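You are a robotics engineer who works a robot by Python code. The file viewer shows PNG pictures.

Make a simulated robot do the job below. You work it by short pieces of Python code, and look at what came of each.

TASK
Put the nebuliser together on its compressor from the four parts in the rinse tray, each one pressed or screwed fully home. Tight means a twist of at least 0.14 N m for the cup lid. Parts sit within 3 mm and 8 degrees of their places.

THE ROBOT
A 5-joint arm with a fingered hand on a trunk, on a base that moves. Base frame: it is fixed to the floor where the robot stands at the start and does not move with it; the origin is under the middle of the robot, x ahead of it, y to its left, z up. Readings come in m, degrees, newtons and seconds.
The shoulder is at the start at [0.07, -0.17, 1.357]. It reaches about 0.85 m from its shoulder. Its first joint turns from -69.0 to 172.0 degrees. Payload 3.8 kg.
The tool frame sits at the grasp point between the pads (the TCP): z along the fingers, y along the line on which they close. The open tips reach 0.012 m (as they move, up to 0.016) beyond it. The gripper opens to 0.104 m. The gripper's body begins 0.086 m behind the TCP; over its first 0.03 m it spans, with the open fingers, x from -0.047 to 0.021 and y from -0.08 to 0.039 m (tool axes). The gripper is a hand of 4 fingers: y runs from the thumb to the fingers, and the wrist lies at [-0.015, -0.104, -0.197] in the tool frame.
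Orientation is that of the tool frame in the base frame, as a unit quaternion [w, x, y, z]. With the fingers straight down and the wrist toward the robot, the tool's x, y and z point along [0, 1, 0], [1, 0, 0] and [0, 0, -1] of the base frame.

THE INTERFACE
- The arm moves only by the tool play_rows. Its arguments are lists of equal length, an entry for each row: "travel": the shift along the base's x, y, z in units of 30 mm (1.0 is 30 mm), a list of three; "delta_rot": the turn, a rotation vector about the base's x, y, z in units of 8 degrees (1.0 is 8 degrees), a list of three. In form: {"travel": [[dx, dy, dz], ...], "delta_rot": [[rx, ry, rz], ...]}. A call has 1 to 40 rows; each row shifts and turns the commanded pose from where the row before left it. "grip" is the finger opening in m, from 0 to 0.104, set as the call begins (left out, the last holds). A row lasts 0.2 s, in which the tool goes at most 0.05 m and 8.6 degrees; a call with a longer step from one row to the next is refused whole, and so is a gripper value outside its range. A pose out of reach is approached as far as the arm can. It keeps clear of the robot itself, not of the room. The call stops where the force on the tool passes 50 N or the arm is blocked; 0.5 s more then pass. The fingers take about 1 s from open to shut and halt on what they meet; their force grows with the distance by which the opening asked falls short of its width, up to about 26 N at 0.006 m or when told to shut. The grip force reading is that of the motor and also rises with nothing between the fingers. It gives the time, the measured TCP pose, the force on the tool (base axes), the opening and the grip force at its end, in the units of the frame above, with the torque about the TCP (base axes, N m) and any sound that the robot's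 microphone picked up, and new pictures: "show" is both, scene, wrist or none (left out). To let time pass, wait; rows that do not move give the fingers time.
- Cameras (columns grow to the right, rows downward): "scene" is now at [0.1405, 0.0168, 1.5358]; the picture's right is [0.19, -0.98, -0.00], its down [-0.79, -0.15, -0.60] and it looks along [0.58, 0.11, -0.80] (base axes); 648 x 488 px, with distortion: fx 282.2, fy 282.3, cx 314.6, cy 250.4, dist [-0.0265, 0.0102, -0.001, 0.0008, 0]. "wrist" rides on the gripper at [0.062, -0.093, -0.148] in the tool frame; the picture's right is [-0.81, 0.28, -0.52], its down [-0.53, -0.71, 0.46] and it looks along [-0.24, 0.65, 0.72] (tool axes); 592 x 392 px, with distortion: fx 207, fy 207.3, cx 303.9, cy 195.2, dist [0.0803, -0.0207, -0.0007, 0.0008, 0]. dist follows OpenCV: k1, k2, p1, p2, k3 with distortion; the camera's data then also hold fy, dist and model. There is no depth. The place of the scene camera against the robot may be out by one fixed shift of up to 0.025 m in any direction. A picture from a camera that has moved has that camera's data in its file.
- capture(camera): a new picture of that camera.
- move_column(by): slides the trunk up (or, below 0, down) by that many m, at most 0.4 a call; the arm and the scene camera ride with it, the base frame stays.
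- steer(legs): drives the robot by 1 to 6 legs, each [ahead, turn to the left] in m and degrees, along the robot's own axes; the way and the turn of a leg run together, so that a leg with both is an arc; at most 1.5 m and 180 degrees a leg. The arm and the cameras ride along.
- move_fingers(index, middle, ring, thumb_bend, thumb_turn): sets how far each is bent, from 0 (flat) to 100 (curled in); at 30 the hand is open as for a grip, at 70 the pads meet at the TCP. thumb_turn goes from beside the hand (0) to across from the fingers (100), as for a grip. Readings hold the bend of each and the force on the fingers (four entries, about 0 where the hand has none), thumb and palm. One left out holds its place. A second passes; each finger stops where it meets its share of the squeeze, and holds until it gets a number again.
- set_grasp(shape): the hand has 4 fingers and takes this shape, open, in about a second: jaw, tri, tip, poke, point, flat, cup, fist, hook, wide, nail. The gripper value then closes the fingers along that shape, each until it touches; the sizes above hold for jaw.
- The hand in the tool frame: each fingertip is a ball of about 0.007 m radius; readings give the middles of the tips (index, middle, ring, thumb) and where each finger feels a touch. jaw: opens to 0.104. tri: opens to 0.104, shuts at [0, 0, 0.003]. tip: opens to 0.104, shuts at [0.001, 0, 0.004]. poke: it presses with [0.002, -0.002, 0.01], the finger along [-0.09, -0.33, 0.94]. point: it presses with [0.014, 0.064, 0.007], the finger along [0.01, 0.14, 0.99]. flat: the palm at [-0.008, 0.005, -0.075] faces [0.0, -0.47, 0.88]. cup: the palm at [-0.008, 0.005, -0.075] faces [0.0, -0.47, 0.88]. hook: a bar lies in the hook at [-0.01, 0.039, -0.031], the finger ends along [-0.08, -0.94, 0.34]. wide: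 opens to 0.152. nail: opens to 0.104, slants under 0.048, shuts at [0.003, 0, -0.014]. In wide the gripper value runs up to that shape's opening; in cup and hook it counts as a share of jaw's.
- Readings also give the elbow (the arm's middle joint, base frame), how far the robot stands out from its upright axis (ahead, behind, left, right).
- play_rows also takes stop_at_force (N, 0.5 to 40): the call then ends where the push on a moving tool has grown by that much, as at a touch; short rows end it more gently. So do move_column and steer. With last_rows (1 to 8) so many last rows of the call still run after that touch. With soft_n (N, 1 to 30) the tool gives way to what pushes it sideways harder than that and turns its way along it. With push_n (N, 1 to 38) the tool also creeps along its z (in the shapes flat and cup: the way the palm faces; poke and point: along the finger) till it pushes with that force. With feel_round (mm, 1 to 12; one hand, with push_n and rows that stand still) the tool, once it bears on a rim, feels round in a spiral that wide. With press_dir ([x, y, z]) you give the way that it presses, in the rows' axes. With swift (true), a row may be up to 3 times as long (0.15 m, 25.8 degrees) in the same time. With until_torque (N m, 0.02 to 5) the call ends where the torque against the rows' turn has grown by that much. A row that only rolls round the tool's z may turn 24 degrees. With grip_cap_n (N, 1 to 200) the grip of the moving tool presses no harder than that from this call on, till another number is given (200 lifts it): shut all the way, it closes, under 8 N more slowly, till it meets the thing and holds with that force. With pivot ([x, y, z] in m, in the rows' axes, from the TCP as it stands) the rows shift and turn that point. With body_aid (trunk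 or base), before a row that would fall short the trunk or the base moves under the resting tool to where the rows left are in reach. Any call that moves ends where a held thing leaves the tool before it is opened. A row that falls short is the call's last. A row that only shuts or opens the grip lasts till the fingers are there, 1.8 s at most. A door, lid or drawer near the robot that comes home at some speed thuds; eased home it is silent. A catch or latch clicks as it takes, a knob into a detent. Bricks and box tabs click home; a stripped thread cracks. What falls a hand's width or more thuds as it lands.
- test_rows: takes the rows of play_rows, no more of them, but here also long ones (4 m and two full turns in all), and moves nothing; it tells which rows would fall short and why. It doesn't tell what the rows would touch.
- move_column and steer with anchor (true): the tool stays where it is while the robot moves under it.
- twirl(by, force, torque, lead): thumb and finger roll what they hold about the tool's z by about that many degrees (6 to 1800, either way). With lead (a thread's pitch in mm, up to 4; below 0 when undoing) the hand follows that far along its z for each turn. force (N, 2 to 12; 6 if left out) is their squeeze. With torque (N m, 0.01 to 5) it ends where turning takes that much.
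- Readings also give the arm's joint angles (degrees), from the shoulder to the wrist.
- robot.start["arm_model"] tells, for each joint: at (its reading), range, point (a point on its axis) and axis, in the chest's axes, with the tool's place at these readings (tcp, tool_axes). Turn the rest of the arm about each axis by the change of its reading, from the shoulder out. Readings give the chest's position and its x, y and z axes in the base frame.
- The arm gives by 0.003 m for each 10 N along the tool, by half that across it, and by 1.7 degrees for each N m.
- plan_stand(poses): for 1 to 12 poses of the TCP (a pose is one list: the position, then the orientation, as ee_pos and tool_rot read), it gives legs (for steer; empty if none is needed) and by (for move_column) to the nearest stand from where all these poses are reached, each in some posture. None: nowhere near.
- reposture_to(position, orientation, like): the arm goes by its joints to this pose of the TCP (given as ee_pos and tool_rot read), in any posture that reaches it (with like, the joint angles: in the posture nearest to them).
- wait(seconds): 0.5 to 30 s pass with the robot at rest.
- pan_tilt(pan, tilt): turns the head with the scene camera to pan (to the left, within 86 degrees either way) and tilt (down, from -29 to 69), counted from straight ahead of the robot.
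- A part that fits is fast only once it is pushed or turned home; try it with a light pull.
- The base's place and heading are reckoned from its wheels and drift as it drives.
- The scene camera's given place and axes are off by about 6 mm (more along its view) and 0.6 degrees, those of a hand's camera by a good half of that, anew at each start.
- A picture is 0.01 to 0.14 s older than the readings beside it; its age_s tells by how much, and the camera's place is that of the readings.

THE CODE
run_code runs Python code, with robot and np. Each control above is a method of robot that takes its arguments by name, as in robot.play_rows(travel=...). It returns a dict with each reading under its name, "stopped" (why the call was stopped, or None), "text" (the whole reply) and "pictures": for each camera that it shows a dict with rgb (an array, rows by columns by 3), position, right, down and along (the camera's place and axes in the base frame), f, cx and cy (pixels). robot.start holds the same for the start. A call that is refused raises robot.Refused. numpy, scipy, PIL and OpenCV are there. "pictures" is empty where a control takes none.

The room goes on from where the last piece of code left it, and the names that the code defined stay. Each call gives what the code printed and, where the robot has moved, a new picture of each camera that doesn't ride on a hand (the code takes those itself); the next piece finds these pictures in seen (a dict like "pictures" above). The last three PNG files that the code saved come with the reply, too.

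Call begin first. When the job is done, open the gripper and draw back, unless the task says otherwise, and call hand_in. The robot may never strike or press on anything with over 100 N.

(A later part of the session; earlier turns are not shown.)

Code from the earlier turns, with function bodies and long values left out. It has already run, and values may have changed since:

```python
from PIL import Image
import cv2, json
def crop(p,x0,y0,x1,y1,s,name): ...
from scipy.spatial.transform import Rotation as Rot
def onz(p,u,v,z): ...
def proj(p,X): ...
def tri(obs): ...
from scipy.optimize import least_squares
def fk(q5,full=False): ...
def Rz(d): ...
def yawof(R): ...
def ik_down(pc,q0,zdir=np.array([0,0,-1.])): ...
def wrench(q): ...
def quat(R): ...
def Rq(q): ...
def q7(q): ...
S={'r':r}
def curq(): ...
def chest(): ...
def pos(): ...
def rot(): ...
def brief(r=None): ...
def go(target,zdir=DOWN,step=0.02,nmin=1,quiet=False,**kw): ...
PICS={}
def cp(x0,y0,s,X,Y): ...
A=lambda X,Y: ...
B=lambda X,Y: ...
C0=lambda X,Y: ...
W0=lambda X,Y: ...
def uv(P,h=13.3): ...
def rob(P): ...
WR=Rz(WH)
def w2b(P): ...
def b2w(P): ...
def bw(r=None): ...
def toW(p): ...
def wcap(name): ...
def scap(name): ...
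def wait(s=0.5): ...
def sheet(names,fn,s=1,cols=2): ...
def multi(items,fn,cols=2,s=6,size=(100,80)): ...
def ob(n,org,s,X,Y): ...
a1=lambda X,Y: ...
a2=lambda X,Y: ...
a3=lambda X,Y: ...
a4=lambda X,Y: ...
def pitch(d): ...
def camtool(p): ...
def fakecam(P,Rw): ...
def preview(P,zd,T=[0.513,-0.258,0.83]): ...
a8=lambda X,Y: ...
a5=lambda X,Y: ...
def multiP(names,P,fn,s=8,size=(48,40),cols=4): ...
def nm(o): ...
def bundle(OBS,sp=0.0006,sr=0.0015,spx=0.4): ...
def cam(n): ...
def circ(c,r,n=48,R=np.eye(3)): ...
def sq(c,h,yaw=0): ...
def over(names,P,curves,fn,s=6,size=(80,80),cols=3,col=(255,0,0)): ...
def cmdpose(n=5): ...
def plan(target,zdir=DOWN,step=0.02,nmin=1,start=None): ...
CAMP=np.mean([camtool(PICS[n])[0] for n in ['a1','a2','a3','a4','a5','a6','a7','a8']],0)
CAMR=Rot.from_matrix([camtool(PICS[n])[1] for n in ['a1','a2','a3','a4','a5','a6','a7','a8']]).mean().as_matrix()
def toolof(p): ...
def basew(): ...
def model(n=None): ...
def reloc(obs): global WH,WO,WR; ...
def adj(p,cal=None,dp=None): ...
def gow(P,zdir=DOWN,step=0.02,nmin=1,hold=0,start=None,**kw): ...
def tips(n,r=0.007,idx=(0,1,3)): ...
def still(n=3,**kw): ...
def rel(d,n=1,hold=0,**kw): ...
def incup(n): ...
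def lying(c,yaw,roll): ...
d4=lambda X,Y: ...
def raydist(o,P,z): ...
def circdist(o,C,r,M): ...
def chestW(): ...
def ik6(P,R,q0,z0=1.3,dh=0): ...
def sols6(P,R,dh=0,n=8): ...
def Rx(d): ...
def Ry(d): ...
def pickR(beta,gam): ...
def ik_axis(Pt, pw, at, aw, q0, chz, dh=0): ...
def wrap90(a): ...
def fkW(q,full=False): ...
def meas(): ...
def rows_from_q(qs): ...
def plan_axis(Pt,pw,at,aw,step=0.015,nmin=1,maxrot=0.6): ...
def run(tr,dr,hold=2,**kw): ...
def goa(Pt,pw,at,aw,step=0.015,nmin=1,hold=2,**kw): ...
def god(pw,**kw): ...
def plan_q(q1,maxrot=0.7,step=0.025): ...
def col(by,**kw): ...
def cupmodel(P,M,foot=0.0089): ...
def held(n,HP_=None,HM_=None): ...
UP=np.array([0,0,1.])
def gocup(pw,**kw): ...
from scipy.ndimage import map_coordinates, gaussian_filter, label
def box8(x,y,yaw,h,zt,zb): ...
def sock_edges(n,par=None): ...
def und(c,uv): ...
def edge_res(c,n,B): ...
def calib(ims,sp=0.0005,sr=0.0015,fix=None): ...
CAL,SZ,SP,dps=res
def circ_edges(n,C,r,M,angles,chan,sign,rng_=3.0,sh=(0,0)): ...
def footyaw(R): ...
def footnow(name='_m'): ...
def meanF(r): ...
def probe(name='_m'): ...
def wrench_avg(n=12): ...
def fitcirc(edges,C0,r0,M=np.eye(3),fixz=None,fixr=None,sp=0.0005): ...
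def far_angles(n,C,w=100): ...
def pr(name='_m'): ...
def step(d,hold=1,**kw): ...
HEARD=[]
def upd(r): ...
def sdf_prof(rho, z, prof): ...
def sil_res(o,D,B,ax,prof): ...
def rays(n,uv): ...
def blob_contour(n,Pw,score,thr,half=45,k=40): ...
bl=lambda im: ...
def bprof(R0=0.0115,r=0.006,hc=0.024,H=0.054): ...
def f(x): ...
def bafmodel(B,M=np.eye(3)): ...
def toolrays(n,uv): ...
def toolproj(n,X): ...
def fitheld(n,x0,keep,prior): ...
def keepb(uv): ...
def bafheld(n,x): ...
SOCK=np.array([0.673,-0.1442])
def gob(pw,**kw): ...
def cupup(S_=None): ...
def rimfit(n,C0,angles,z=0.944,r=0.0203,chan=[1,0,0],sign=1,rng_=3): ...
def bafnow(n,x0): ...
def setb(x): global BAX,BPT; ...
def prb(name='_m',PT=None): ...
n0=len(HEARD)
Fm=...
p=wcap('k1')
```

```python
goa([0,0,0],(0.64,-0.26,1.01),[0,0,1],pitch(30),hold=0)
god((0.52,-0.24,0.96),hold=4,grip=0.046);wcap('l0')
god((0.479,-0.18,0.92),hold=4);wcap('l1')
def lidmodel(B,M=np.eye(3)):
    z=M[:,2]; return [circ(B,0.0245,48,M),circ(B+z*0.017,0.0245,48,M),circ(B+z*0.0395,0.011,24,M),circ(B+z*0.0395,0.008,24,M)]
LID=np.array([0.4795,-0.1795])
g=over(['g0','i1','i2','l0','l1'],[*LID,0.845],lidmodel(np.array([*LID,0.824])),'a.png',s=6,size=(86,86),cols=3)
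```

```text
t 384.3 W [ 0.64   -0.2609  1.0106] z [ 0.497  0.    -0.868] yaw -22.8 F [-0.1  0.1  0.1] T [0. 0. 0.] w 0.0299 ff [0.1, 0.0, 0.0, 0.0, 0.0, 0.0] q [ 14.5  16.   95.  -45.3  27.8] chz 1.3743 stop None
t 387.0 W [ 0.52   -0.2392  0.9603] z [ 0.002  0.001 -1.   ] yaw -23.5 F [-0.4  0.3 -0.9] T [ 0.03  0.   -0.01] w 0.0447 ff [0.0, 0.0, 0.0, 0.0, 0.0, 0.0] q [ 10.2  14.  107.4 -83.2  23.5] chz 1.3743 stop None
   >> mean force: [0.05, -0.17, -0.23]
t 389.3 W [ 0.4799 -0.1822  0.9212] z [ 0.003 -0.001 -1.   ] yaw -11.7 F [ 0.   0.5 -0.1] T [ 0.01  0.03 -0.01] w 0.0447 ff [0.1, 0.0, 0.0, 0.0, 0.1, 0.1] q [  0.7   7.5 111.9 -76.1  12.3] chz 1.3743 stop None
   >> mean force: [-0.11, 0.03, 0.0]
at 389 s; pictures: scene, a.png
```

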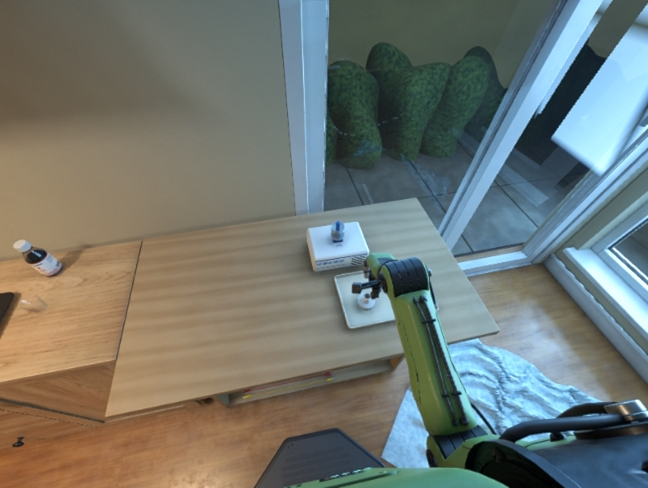

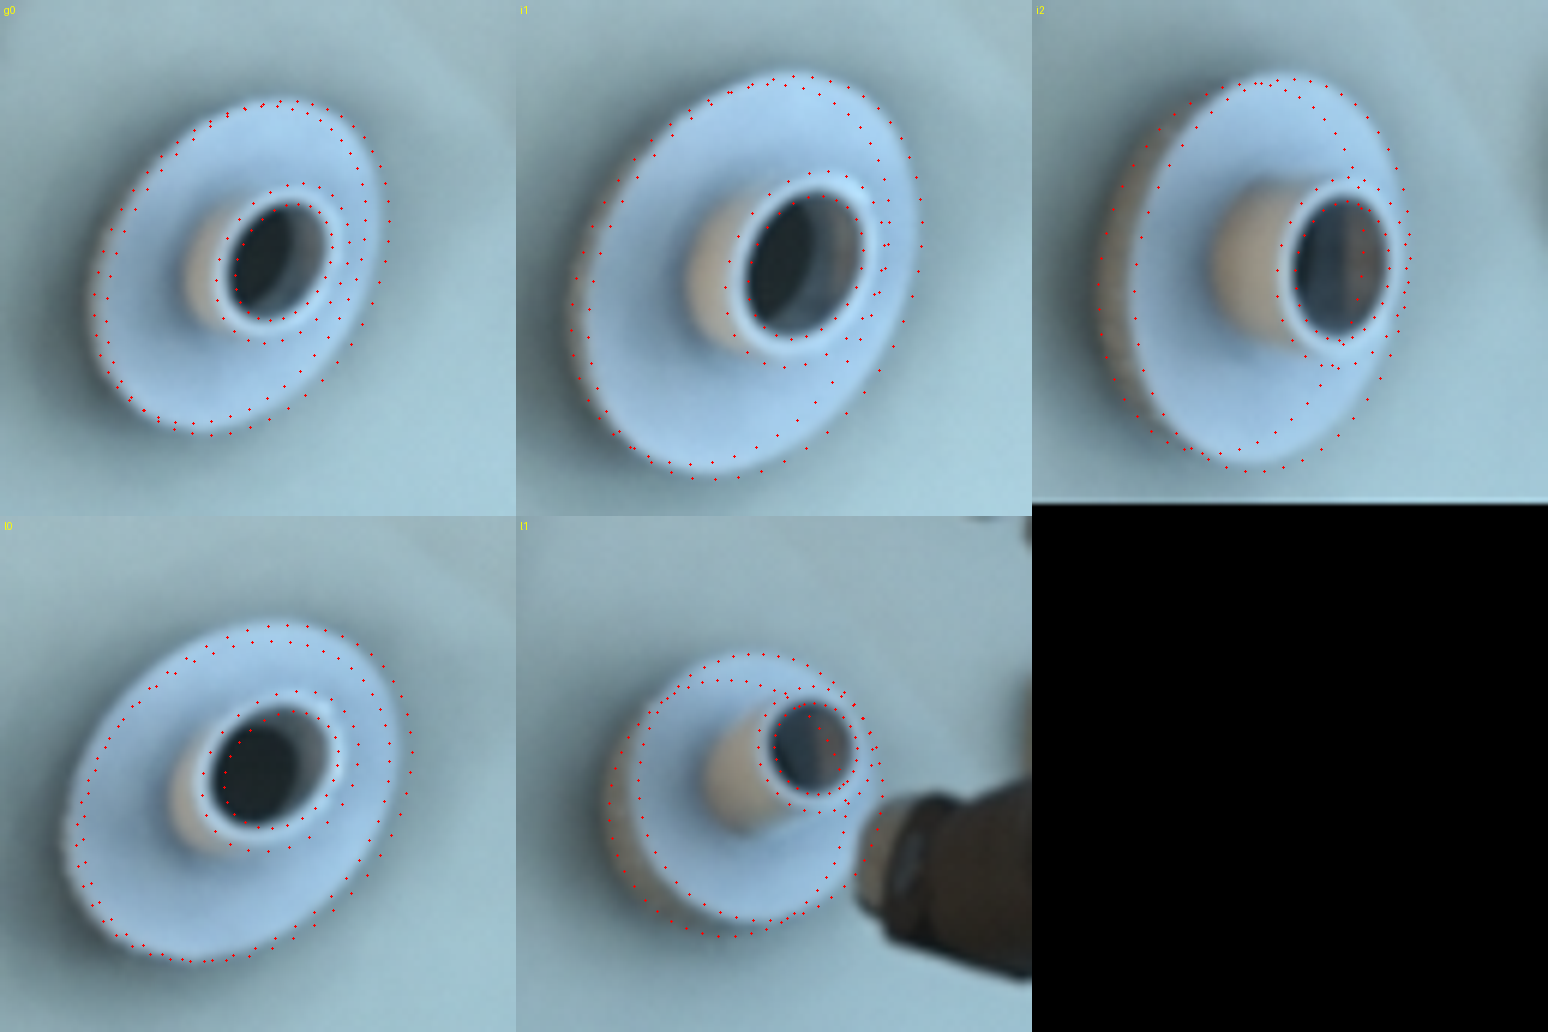

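```python
ns=['g0','i1','i2','l0','l1']; C=np.array([*LID,0.8635]); rr=0.008
for it in range(2):
    E={n:circ_edges(n,C,rr,np.eye(3),np.arange(0,360,15),[.3,.4,.3],1,2.5) for n in ns}
    C,rr,e=fitcirc(E,C,rr,sp=0.0008)
print(C,rr,e); LID=C[:2].copy(); LTOP=C[2]; LR=rr
god((LID[0]-0.0005,LID[1],0.859),step=0.008,hold=4,stop_at_force=2)
p=wcap('l2');print(toolof(p)[0])
def borefit(n,C0,M=np.eye(3),angles=np.arange(0,360,12)):
    C=np.array(C0,float)
    for it in range(2):
        E=circ_edges(n,C,LR,M,angles,[.3,.4,.3],1,2.5 if it==0 else 1.5); C,_,e=fitcirc({n:E},C,LR,M,fixz=C0[2],fixr=LR,sp=1e-6)
    return C,e
Cb,e=borefit('l2',C);P,R=toolof(p);print(Cb,e,'in tool',R.T@(Cb-P))
g=over(['l2'],[*LID,0.85],lambda n:lidmodel(Cb-[0,0,0.0395])+tips(n),'a.png',s=8,size=(110,110),cols=1)
```

```text
[ 0.4797 -0.1782  0.8647] 0.008036376354782729 0.2620097803296683
t 392.7 W [ 0.4791 -0.1796  0.8601] z [ 0.006 -0.001 -1.   ] yaw -10.0 F [-0.8  0.5 -0.3] T [-0.01  0.03  0.04] w 0.0447 ff [0.0, 0.0, 0.0, 0.0, 0.0, 0.0] q [ -1.6   6.4 101.9 -63.6  10.6] chz 1.3743 stop None
   >> mean force: [-0.07, -0.09, -0.44]
[ 0.4769 -0.1788  0.8571]
[ 0.4763 -0.1781  0.8647] 0.21470189715406326 in tool [ 0.0006 -0.0007 -0.0075]
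at 393 s; pictures: scene, a.png
```

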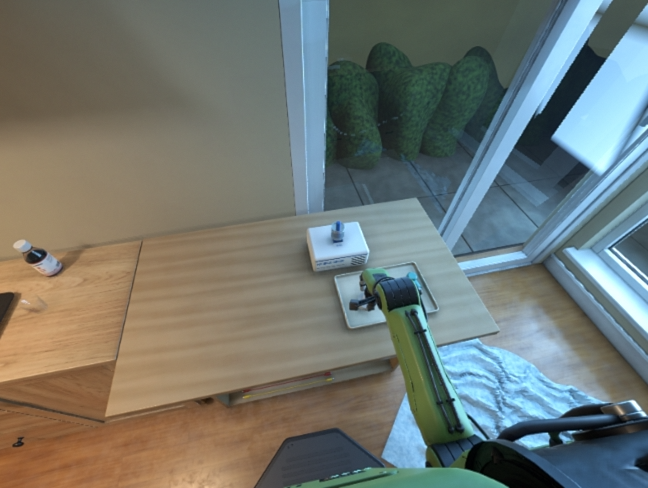

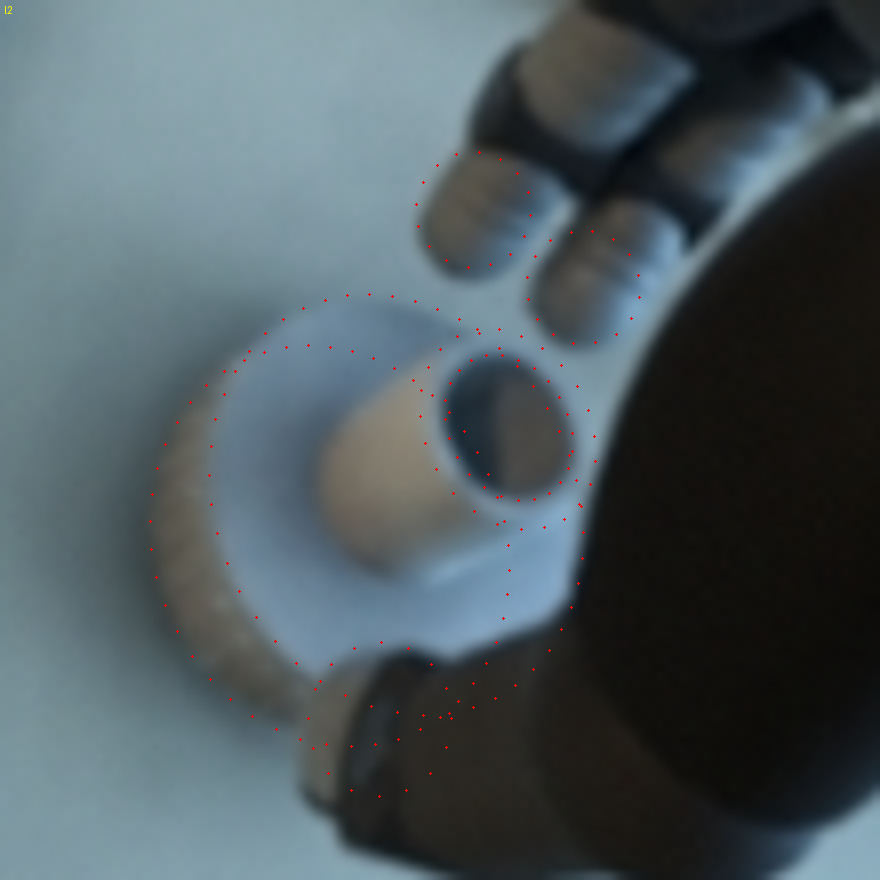

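```python
still(3,grip=0.029)
r=still(6,grip=0.0,grip_cap_n=5);print(r['fingertips'])
wcap('l3')
rel([0,0,0.012],4,hold=3)
wcap('l4')
def toolcam(n):
    p=dict(PICS[n]); p['position']=CAMP+CAL[:3]; M=Rot.from_rotvec(CAL[3:]).as_matrix()@CAMR; p['right'],p['down'],p['along']=M.T; return p
LT=np.array([-0.0002,0.0005,-0.0057]); LAX=np.array([0,0,-1.])
def frame(a):
    b=np.cross([0,1,0.01],a);b/=np.linalg.norm(b); return np.c_[b,np.cross(a,b),a]
def lidheld(n,T=None,A=None):
    P,R=toolof(PICS[n]); T=LT if T is None else T; A=LAX if A is None else A
    return lidmodel(P+R@(T-A*0.0395),frame(R@A))
g=over(['l2','l3','l4'],np.array([toolof(PICS[n])[0]-[0,0,0.012] for n in ['l2','l3','l4']]),lidheld,'a.png',s=7,size=(74,80),cols=3)
```

```text
t 394.4 W [ 0.4792 -0.1796  0.8602] z [ 0.006 -0.001 -1.   ] yaw -10.0 F [0.  0.  0.5] T [-0.02  0.    0.01] w 0.0288 ff [0.0, 0.0, 0.0, 0.0, 0.0, 0.1] q [ -1.6   6.4 101.9 -63.7  10.6] chz 1.3743 stop None
   >> mean force: [-0.06, -0.11, -0.13]
t 396.4 W [ 0.4791 -0.1796  0.8601] z [ 0.006 -0.001 -1.   ] yaw -10.0 F [-0.2  0.1 -0.9] T [-0.    0.03  0.  ] w 0.0154 ff [2.1, 3.0, 0.0, 0.0, 4.8, 0.0] q [ -1.6   6.4 101.9 -63.6  10.6] chz 1.3743 stop None
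   >> mean force: [-0.13, -0.05, 0.24]
   >> touch: [[0.0054, 0.0117, 0.0044], [-0.0066, 0.0107, 0.0039], -, [-0.0001, -0.0085, 0.002]]
[[0.0081, 0.0154, 0.0042], [-0.0088, 0.013, 0.0035], [-0.024, -0.0055, -0.0629], [-0.0002, -0.015, 0.0033]]
t 397.9 W [ 0.4789 -0.1791  0.8713] z [ 0.001 -0.002 -1.   ] yaw -10.2 F [-0.2 -0.3  0. ] T [-0.03 -0.   -0.05] w 0.0154 ff [2.1, 3.0, 0.1, 0.0, 4.9, 0.0] q [ -1.4   6.5 104.  -66.   10.7] chz 1.3743 stop None
   >> mean force: [-0.09, 0.03, 0.12]
   >> touch: [[0.0062, 0.011, 0.0034], [-0.0063, 0.0095, 0.0042], -, [0.0001, -0.0104, 0.003]]
at 398 s; pictures: scene, a.png
```

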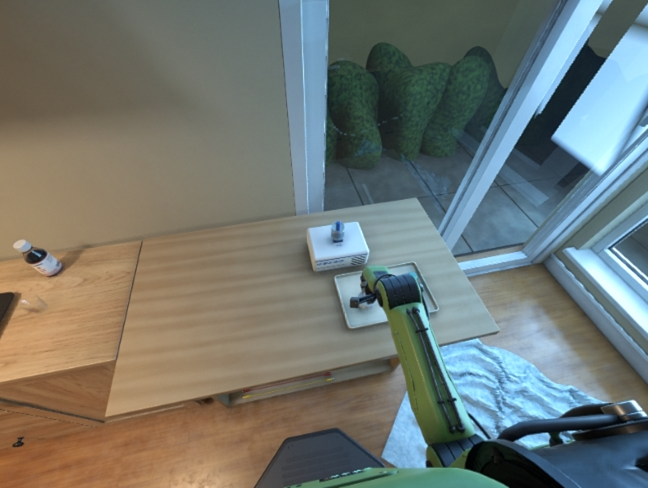

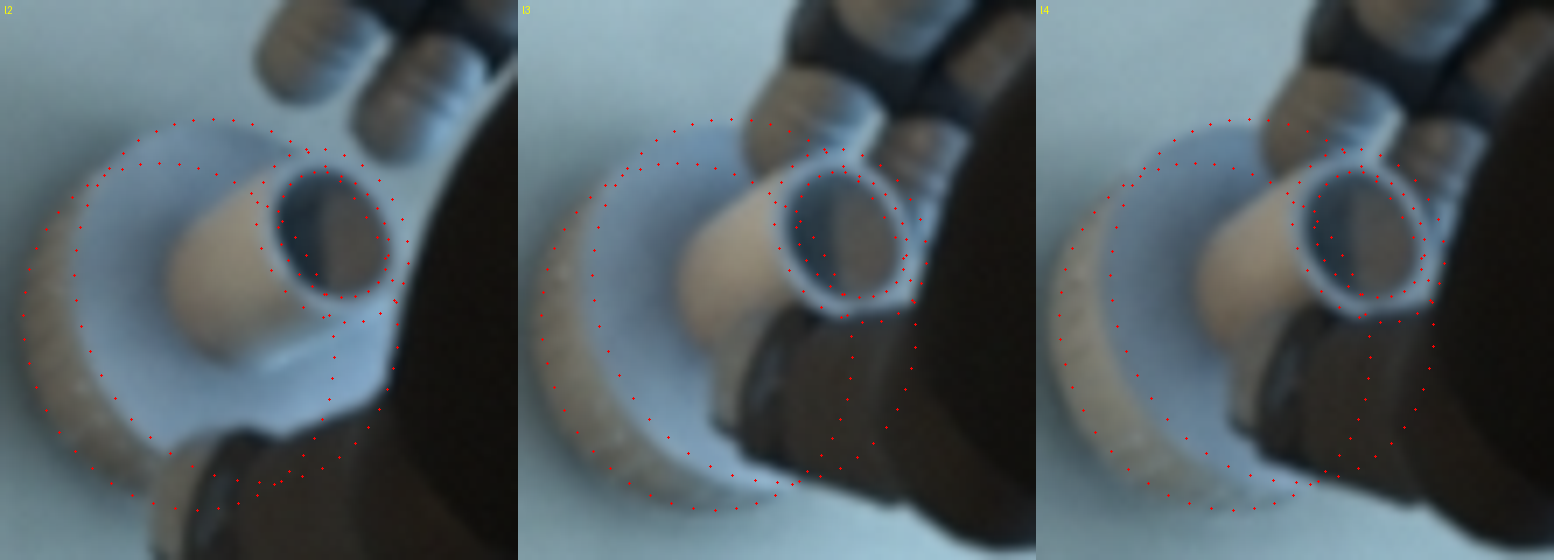

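```python
def setl():
    global LPT
    LPT=LT-LAX*0.0395
def lidnow(n):
    global LT,LAX
    P,R=toolof(PICS[n])
    for it in range(2):
        M=frame(R@LAX); T=P+R@LT; d=cam(n)['position']-T; a0=np.degrees(np.arctan2(d@M[:,1],d@M[:,0]))
        E1=circ_edges(n,T,LR,M,np.arange(0,360,12),[.3,.4,.3],1,2.0)
        E2=circ_edges(n,T-M[:,2]*0.0225,0.0245,M,np.arange(a0-70,a0+71,5),[-.5,0,1],-1,2.5)
        E2=E2[E2[:,0]<toolproj(n,[0,0,0.015])[0][0]-8]
        def res(E,C,r,A):
            o,D=toolrays(n,E); t=((C-o)@A)/(D@A); Q=o+D*t[:,None]-C; return (np.linalg.norm(Q,axis=1)-r)/0.0004
        def f(x):
            A=np.array([x[3],x[4],-1]);A/=np.linalg.norm(A)
            return np.r_[res(E1,x[:3],LR,A),res(E2,x[:3]-A*0.0225,0.0245,A),(x[2]+0.0057)/0.0002,x[3:]/0.05]
        s=least_squares(f,np.r_[LT,LAX[:2]],x_scale=[.001]*3+[.02]*2,loss='soft_l1')
        LT=s.x[:3]; LAX=np.array([s.x[3],s.x[4],-1]);LAX/=np.linalg.norm(LAX)
    print(n,LT,np.degrees(LAX[:2]),len(E2),np.sqrt(np.mean(s.fun**2)))
for n in ('l2','l3','l4'): lidnow(n)
LAX=np.array([0,0,-1.]);setl()
def gol(pw,**kw): return goa(LPT,pw,LAX,UP,**kw)
gol((0.49,-0.175,0.90),step=0.012,hold=0)
gol((0.56,-0.15,0.98),step=0.012,hold=0)
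gol((*SOCK,0.975),step=0.012,hold=4)
p=wcap('l5');lidnow('l5');setl();P,R=toolof(p);print(P+R@LPT,R@LAX)
g=over(['l5'],[*SOCK,0.965],lambda n:lidheld(n)+cupup()+bafmodel(np.array([*SOCK,0.9057]))[2:],'a.png',s=8,size=(130,110),cols=1)
```

```text
l2 [ 0.0002 -0.     -0.0063] [-0.922   1.1364] 20 0.6910121326128663
l3 [ 0.001  -0.0005 -0.0059] [-0.3464  2.1899] 22 0.536964553617419
l4 [ 0.0009 -0.0004 -0.0058] [0.1184 1.7933] 22 0.6625525094420022
t 399.6 W [ 0.4922 -0.176   0.9354] z [ 0.004 -0.002 -1.   ] yaw -10.7 F [ 0.4 -0.6  0.5] T [-0.04 -0.01  0.02] w 0.0155 ff [2.1, 3.0, 0.0, 0.0, 4.7, 0.1] q [  3.3   6.4 112.1 -78.7  10.6] chz 1.3743 stop None
   >> touch: [[0.0061, 0.0118, 0.0043], [-0.0056, 0.0103, 0.0037], -, [0.0009, -0.009, 0.0021]]
t 402.0 W [ 0.559  -0.153   1.0139] z [-0.003  0.    -1.   ] yaw -6.1 F [ 0.2 -0.3  1. ] T [ 0.01 -0.    0.01] w 0.0155 ff [2.1, 3.0, 0.1, 0.1, 4.8, 0.0] q [ 19.8   2.6 107.2 -90.3   4.2] chz 1.3725 stop None
   >> touch: [[0.0068, 0.0109, 0.0038], [-0.0062, 0.0098, 0.0043], -, [0.0003, -0.0089, 0.0029]]
t 404.9 W [ 0.6736 -0.1442  1.0069] z [ 0.003 -0.    -1.   ] yaw -3.4 F [1.2 0.1 0.7] T [-0.02 -0.03  0.07] w 0.0155 ff [2.0, 3.0, 0.1, 0.1, 4.7, 0.0] q [ 36.8   0.9  76.7 -76.3   1.2] chz 1.3725 stop None
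   >> mean force: [0.07, -0.09, -0.42]
   >> touch: [[0.006, 0.0118, 0.0035], [-0.0059, 0.0105, 0.0036], -, [-0.0003, -0.0088, 0.0031]]
l5 [ 0.0008 -0.0003 -0.0057] [3.6843 2.6512] 20 0.8291016422837455
[ 0.6698 -0.1455  0.9732] [0.0474 0.0613 0.997 ]
at 405 s; pictures: scene, a.png
```

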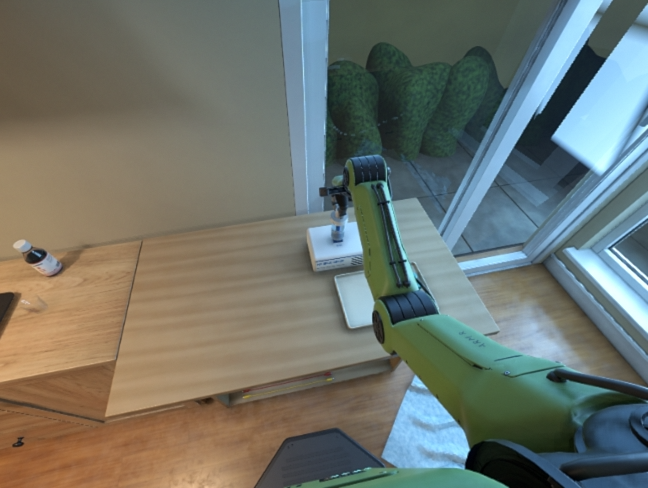

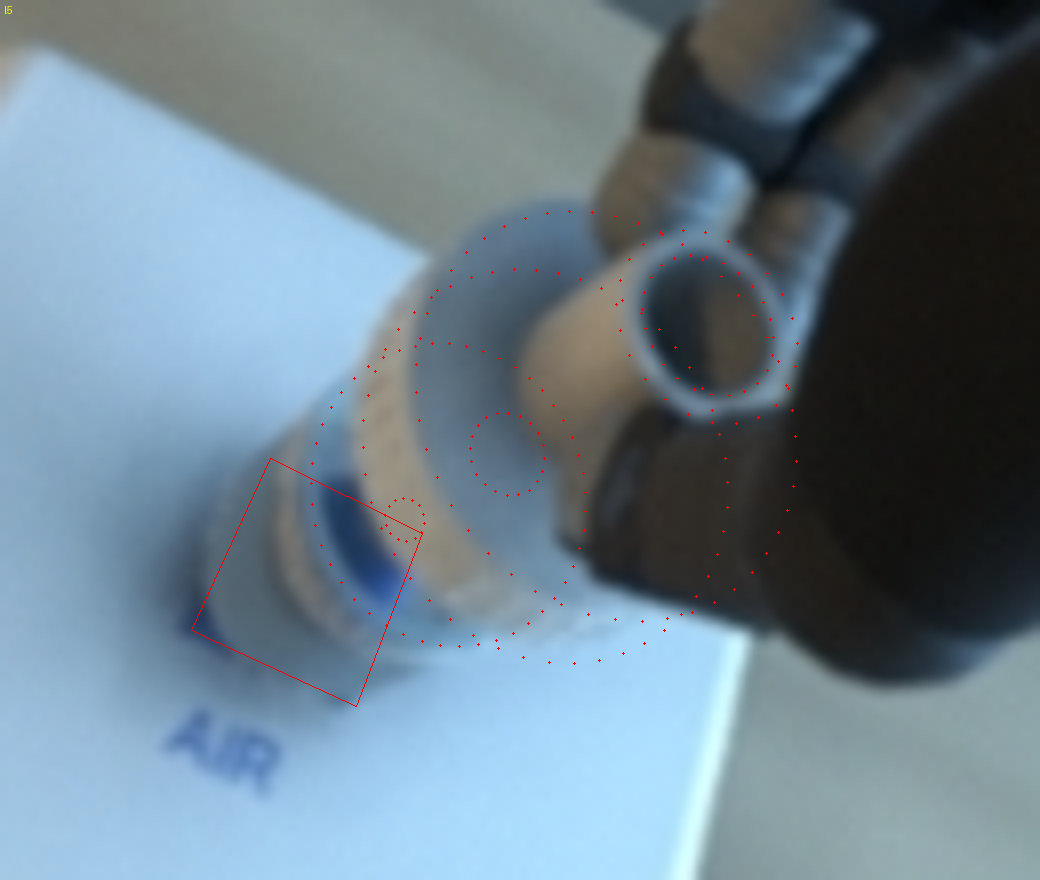

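```python
LT=np.array([0.0009,-0.0004,-0.0058]); LAX=np.array([0.005,0.005,-1.]); setl()
g=over(['l2','l4','l5'],np.array([toolof(PICS[n])[0]-[0,0,0.012] for n in ['l2','l4','l5']]),lidheld,'a.png',s=7,size=(74,80),cols=3)
P,R=toolof(PICS['l5']);print(P+R@LPT)
```

```text
[ 0.6715 -0.1432  0.9732]
at 405 s; pictures: a.png
```

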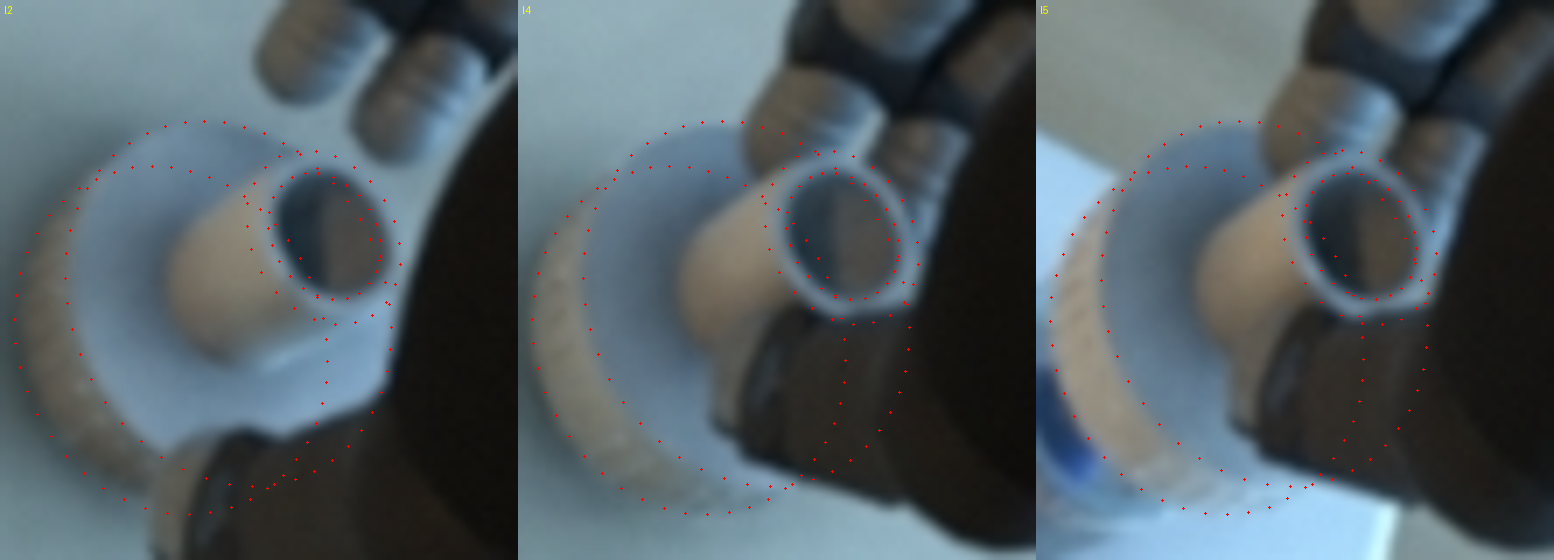

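```python
SOCK=np.array([0.6725,-0.1434])
gol((*SOCK,0.952),step=0.004,hold=3,stop_at_force=1.5)
Fm=prb('m0',LPT)
P,R=toolof(PICS['m0']); e=(SOCK-(P+R@LPT)[:2]+SOCK-(b2w(pos())+R@LPT)[:2])/2; print(e)
g=over(['m0'],[*SOCK,0.945],lambda n:lidheld(n)+cupup(),'a.png',s=8,size=(130,120),cols=1)
```

```text
t 406.9 W [ 0.6742 -0.1456  0.9866] z [ 0.     0.003 -1.   ] yaw -3.7 F [-0.8 -0.1  0.1] T [-0.   -0.01  0.03] w 0.0155 ff [2.1, 3.0, 0.0, 0.0, 4.7, 0.0] q [ 36.1   1.   73.6 -72.6   1.7] chz 1.3725 stop None
   >> mean force: [0.03, -0.27, -0.1]
   >> touch: [[0.0053, 0.0114, 0.004], [-0.0059, 0.0095, 0.004], -, [0.0001, -0.0084, 0.0034]]
pt [ 0.6753 -0.1445  0.9527] F [-0.09  0.43 -0.11] ff [2.1, 2.9, 0.1, 0.0, 4.8, 0.0] w 0.0155 [[0.0059, 0.0104, 0.0035], [-0.0064, 0.0103, 0.0044], None, [0.0003, -0.0088, 0.003]]
[-0.002   0.0013]
at 407 s; pictures: scene, a.png
```

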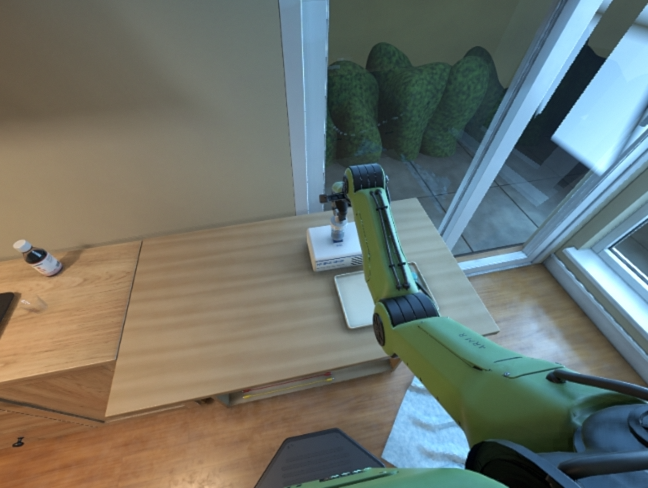

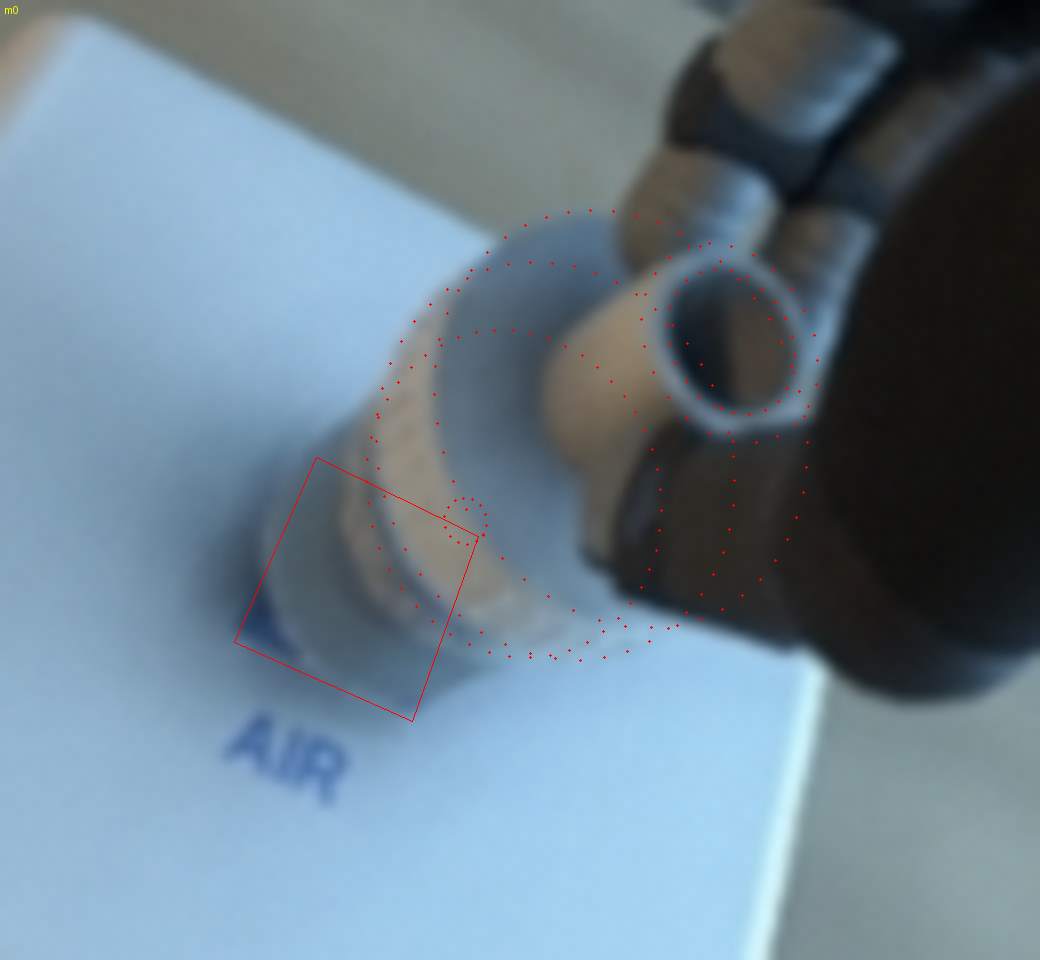

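```python
def ortho(n,x0=0.628,x1=0.660,y0=-0.163,y1=-0.123,z=0.8902,res=0.0002):
    xs=np.arange(x0,x1,res);ys=np.arange(y0,y1,res); X,Y=np.meshgrid(xs,ys,indexing='ij')
    uv=proj(cam(n),np.c_[X.ravel(),Y.ravel(),np.full(X.size,z)]); im=PICS[n]['rgb'].astype(np.float32); I=im[...,0]*0.5+im[...,1]*0.5
    return map_coordinates(I,[uv[:,1],uv[:,0]],order=3,mode='nearest').reshape(X.shape).astype(np.float32)
def hp(I): return I/gaussian_filter(I,12)
ref=hp(ortho('m0')); Image.fromarray(np.clip(np.hstack([hp(ortho(n)) for n in ['m0','g1','j2','l5']])*200,0,255).astype(np.uint8)).resize((1600,320)).save('b.png')
TX=(55,105,50,150)
def airoff(n):
    I=hp(ortho(n)); T=ref[TX[0]:TX[1],TX[2]:TX[3]]; m=cv2.matchTemplate(I,T,cv2.TM_CCOEFF_NORMED); i,j=np.unravel_index(m.argmax(),m.shape)
    return np.array([i-TX[0],j-TX[2]])*0.0002,m.max()
offs=[]
for n in ['g1','g2','h0','h2','h4','h6','h7','j0','j1','j2','j3','j5','j6','j7','j8','k0','l5','m0']:
    o,c=airoff(n); print(n,(o*1000).round(1),round(float(c),2),end=' | '); offs.append(o)
print(np.median(offs,0))
```

```text
g1 [-0.8 -0.4] 0.95 | g2 [-0.8 -1.4] 0.98 | h0 [-1.6  0. ] 0.97 | h2 [-0.6 -0.2] 0.96 | h4 [-1.  -0.8] 0.96 | h6 [-1.4 -0.6] 0.96 | h7 [-1.2 -0.2] 0.82 | j0 [-2.   0.4] 0.97 | j1 [0.2 0. ] 0.98 | j2 [-0.2 -0.4] 0.97 | j3 [-1.  0.] 0.97 | j5 [-1.6 -1. ] 0.98 | j6 [-0.8 -0.4] 0.97 | j7 [-0.6 -1.2] 0.98 | j8 [-1.4 -1. ] 0.98 | k0 [-1.6 -1. ] 0.98 | l5 [-1.8  0.6] 0.97 | m0 [0. 0.] 1.0 | [-0.001  -0.0004]
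at 407 s; pictures: b.png
```

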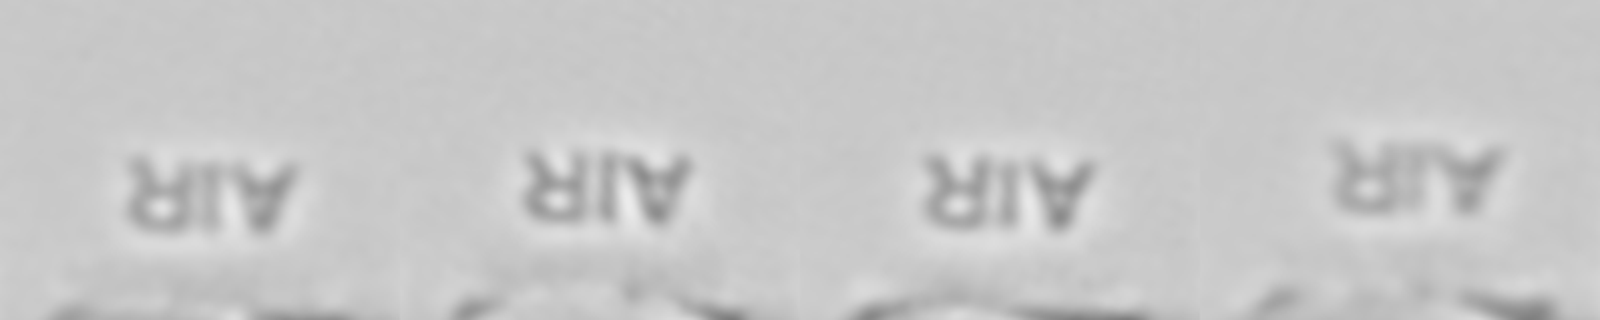

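```python
CUP0=np.array([0.6729,-0.1432])
def err(PT,name='_m'):
    r=wait(0.5); Fm=meanF(r); p=wcap(name); P,R=toolof(p); o,c=airoff(name); X=P+R@PT; e=X[:2]-(CUP0+o)
    print('z %.4f'%X[2],'err mm',(e*1000).round(1),'match %.2f'%c,'F',Fm.round(2),'T',(WR.T@r['wrist_torque']).round(2),'ff',r['finger forces'],'w',r['gripper_width']); return e,Fm,X[2]
e,Fm,z=err(LPT)
step([-e[0],-e[1],-0.003],hold=2); e,Fm,z=err(LPT)
for i in range(14):
    k=0.7 if z>0.9455 else 0.0
    step([-k*e[0],-k*e[1],-0.0015],hold=1); e,Fm,z=err(LPT,'m1')
    if np.linalg.norm(Fm)>1.8: break
g=over(['m0','m1'],[*SOCK,0.94],lambda n:lidheld(n)+cupup(CUP0+airoff(n)[0]),'a.png',s=7,size=(110,110),cols=2)
```

```text
z 0.9527 err mm [ 2.4 -1.3] match 1.00 F [-0.14  0.12 -0.14] T [-0.02 -0.02 -0.01] ff [2.1, 3.0, 0.0, 0.0, 4.8, 0.0] w 0.0155
z 0.9505 err mm [-1.1  0.3] match 0.98 F [-0.13 -0.11 -0.09] T [-0.    0.04 -0.03] ff [2.3, 2.4, 0.0, 0.0, 4.7, 0.1] w 0.0149
z 0.9484 err mm [-0.1 -0.3] match 0.97 F [-0.2  -0.04 -0.37] T [ 0.02 -0.   -0.01] ff [2.3, 2.5, 0.0, 0.1, 4.8, 0.0] w 0.0149
z 0.9470 err mm [0.3 0.5] match 0.98 F [ 0.03  0.33 -0.02] T [ 0.04 -0.01  0.05] ff [2.1, 1.9, 0.0, 0.0, 3.6, 0.0] w 0.0156
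z 0.9444 err mm [ 0.6 -0.3] match 0.99 F [-0.01  0.12  0.14] T [ 0.02 -0.    0.  ] ff [1.9, 2.1, 0.0, 0.0, 3.6, 0.0] w 0.0157
z 0.9425 err mm [-0.3 -0.2] match 0.98 F [ 0.43 -0.18 -0.11] T [-0.01  0.02  0.02] ff [2.0, 2.2, 0.0, 0.0, 3.8, 0.0] w 0.0142
z 0.9417 err mm [-0.1 -0.1] match 0.98 F [-0.41  0.1  -0.19] T [-0.    0.03  0.  ] ff [2.1, 2.3, 0.0, 0.1, 3.8, 0.0] w 0.0142
z 0.9397 err mm [0.1 0. ] match 0.97 F [ 0.17  1.1  -0.38] T [-0.01 -0.03  0.  ] ff [2.2, 1.5, 0.0, 0.0, 3.2, 0.0] w 0.0137
z 0.9399 err mm [-0.2  0.1] match 0.97 F [0.11 0.67 0.84] T [0.02 0.02 0.  ] ff [2.2, 1.9, 0.1, 0.0, 3.4, 0.0] w 0.0138
z 0.9399 err mm [-0.5 -0.1] match 0.96 F [-0.02  2.05  1.64] T [-0.01  0.03 -0.03] ff [3.3, 2.2, 0.0, 0.0, 4.7, 0.0] w 0.0156
at 419 s; pictures: scene, a.png
```

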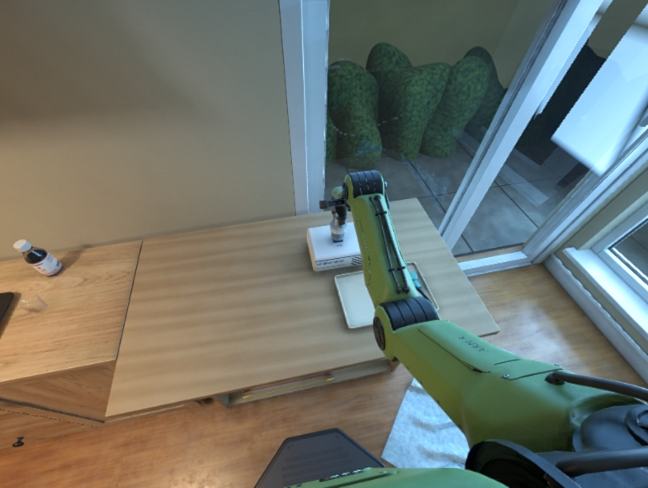

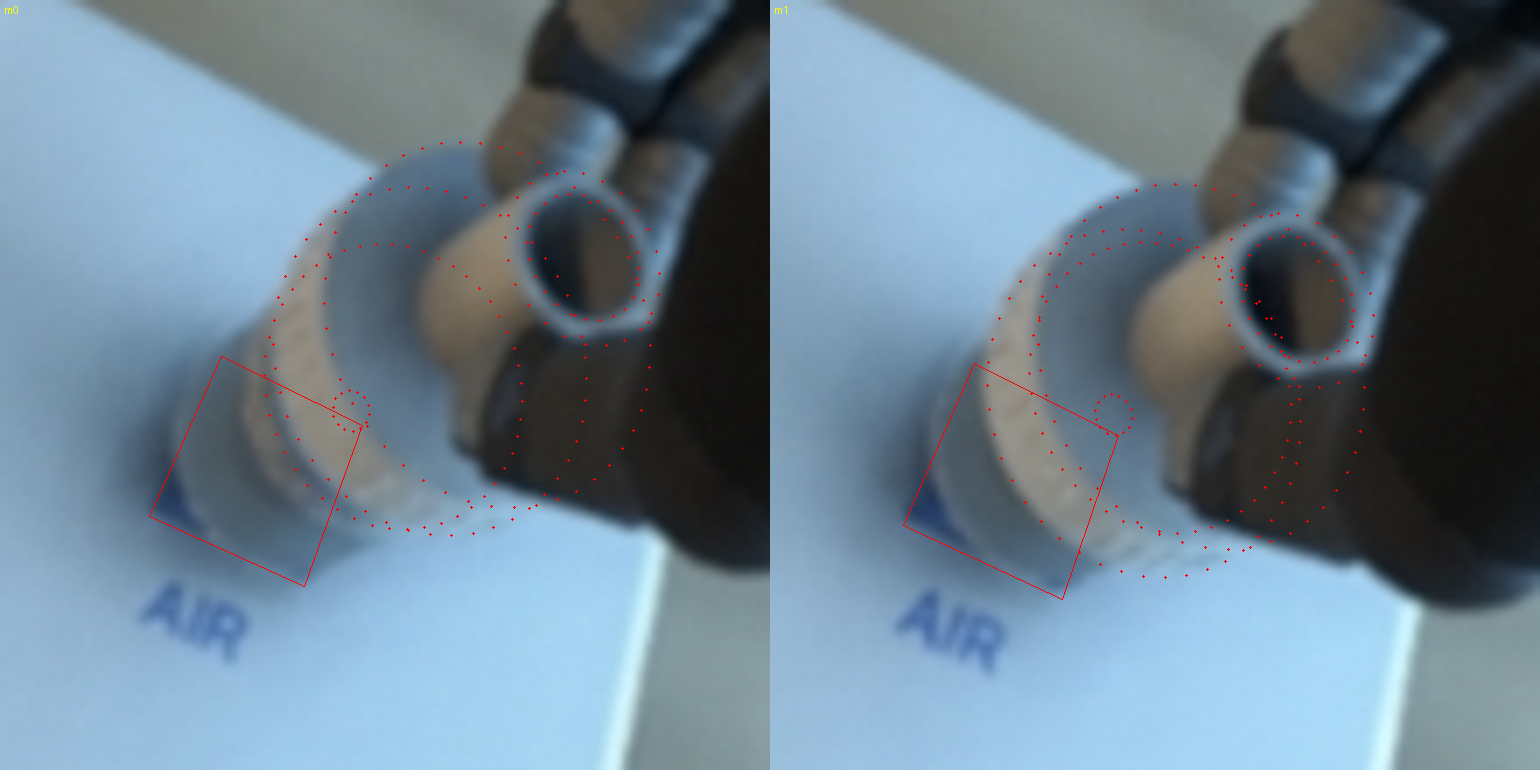

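```python
for i in range(5):
    step([np.clip(Fm[0]*0.0004,-.001,.001),np.clip(Fm[1]*0.0005,-.001,.001),-0.001 if Fm[2]<2.5 else 0],hold=1); e,Fm,z=err(LPT,'m2')
g=over(['m1','m2'],[*SOCK,0.94],lambda n:lidheld(n)+cupup(CUP0+airoff(n)[0]),'a.png',s=7,size=(110,110),cols=2)
```

```text
z 0.9389 err mm [0.  0.3] match 0.97 F [-0.8   0.49  3.44] T [0.02 0.03 0.  ] ff [2.6, 2.5, 0.1, 0.0, 5.3, 0.1] w 0.0158
z 0.9392 err mm [-0.2  0.3] match 0.96 F [0.15 0.19 3.16] T [-0.02  0.04  0.  ] ff [2.3, 2.9, 0.0, 0.0, 5.0, 0.0] w 0.0151
z 0.9392 err mm [-0.2  0.2] match 0.97 F [-0.77  0.91  2.76] T [-0.01 -0.04 -0.04] ff [2.3, 2.7, 0.0, 0.1, 5.1, 0.1] w 0.015
z 0.9381 err mm [-0.3  0.3] match 0.97 F [ 0.58 -0.95  3.16] T [ 0.02 -0.    0.05] ff [2.7, 3.3, 0.0, 0.1, 4.8, 0.1] w 0.0158
z 0.9382 err mm [-0.2  0.4] match 0.97 F [ 0.21 -0.98  2.64] T [ 0.01 -0.01 -0.02] ff [2.5, 3.2, 0.1, 0.0, 4.8, 0.1] w 0.0158
at 424 s; pictures: scene, a.png
```

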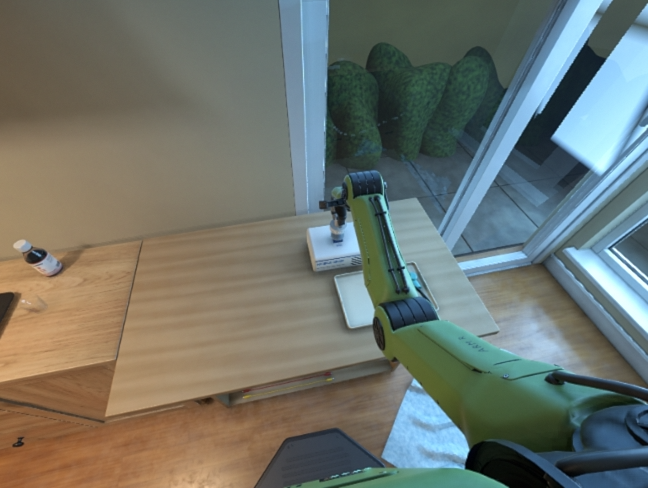

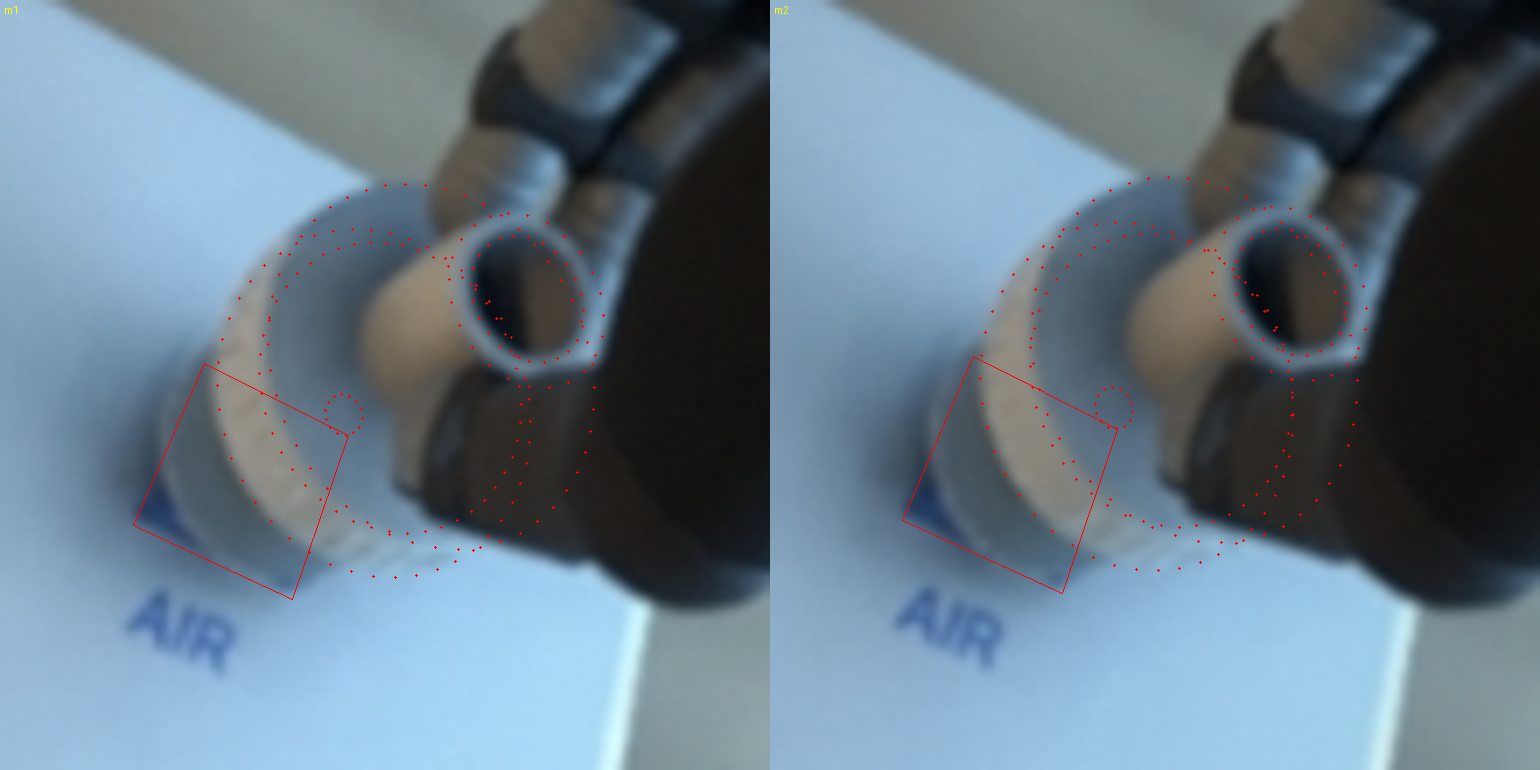

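```python
step([0,0,0.001],hold=1)
still(3,grip=0.04)
e,Fm,z=err(LPT,'m3')
r=upd(robot.set_grasp(shape='tip'))
still(4,grip=0.036);print(S['r']['fingertips'])
e,Fm,z=err(LPT,'m4')
g=over(['m3','m4'],[*SOCK,0.95],lambda n:lidmodel(np.array([*(CUP0+airoff(n)[0]),0.939]))+tips(n,idx=(0,3)),'a.png',s=7,size=(110,120),cols=2)
```

```text
t 426.3 W [ 0.6715 -0.1437  0.9727] z [ 0.004  0.008 -1.   ] yaw -3.5 F [-0.5 -0.2  0.7] T [-0.01  0.04 -0.02] w 0.0403 ff [0.0, 0.1, 0.1, 0.1, 0.0, 0.0] q [ 35.    0.8  72.5 -70.4   1.7] chz 1.374 stop None
   >> mean force: [-0.04, -0.23, 0.72]
z 0.9368 err mm [0.  0.7] match 0.98 F [-0.43 -0.17  0.27] T [-0.03 -0.   -0.02] ff [0.0, 0.0, 0.1, 0.0, 0.1, 0.0] w 0.0403
t 429.9 W [ 0.6715 -0.1437  0.9727] z [ 0.004  0.008 -1.   ] yaw -3.5 F [ 0.1 -0.4 -0.3] T [-0.03  0.01  0.  ] w 0.0361 ff [0.0, 0.0, 0.0, 0.0, 0.0, 0.1] q [ 35.    0.8  72.5 -70.3   1.7] chz 1.374 stop None
   >> mean force: [0.2, 0.27, 0.13]
[[0.0005, 0.0252, 0.0038], [-0.0088, -0.0037, -0.0472], [-0.025, -0.0072, -0.0547], [-0.0003, -0.0262, 0.0035]]
z 0.9368 err mm [0.1 0.7] match 0.98 F [ 0.08  0.14 -0.04] T [ 0.02  0.01 -0.01] ff [0.0, 0.0, 0.0, 0.0, 0.0, 0.0] w 0.0361
at 430 s; pictures: scene, a.png
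```

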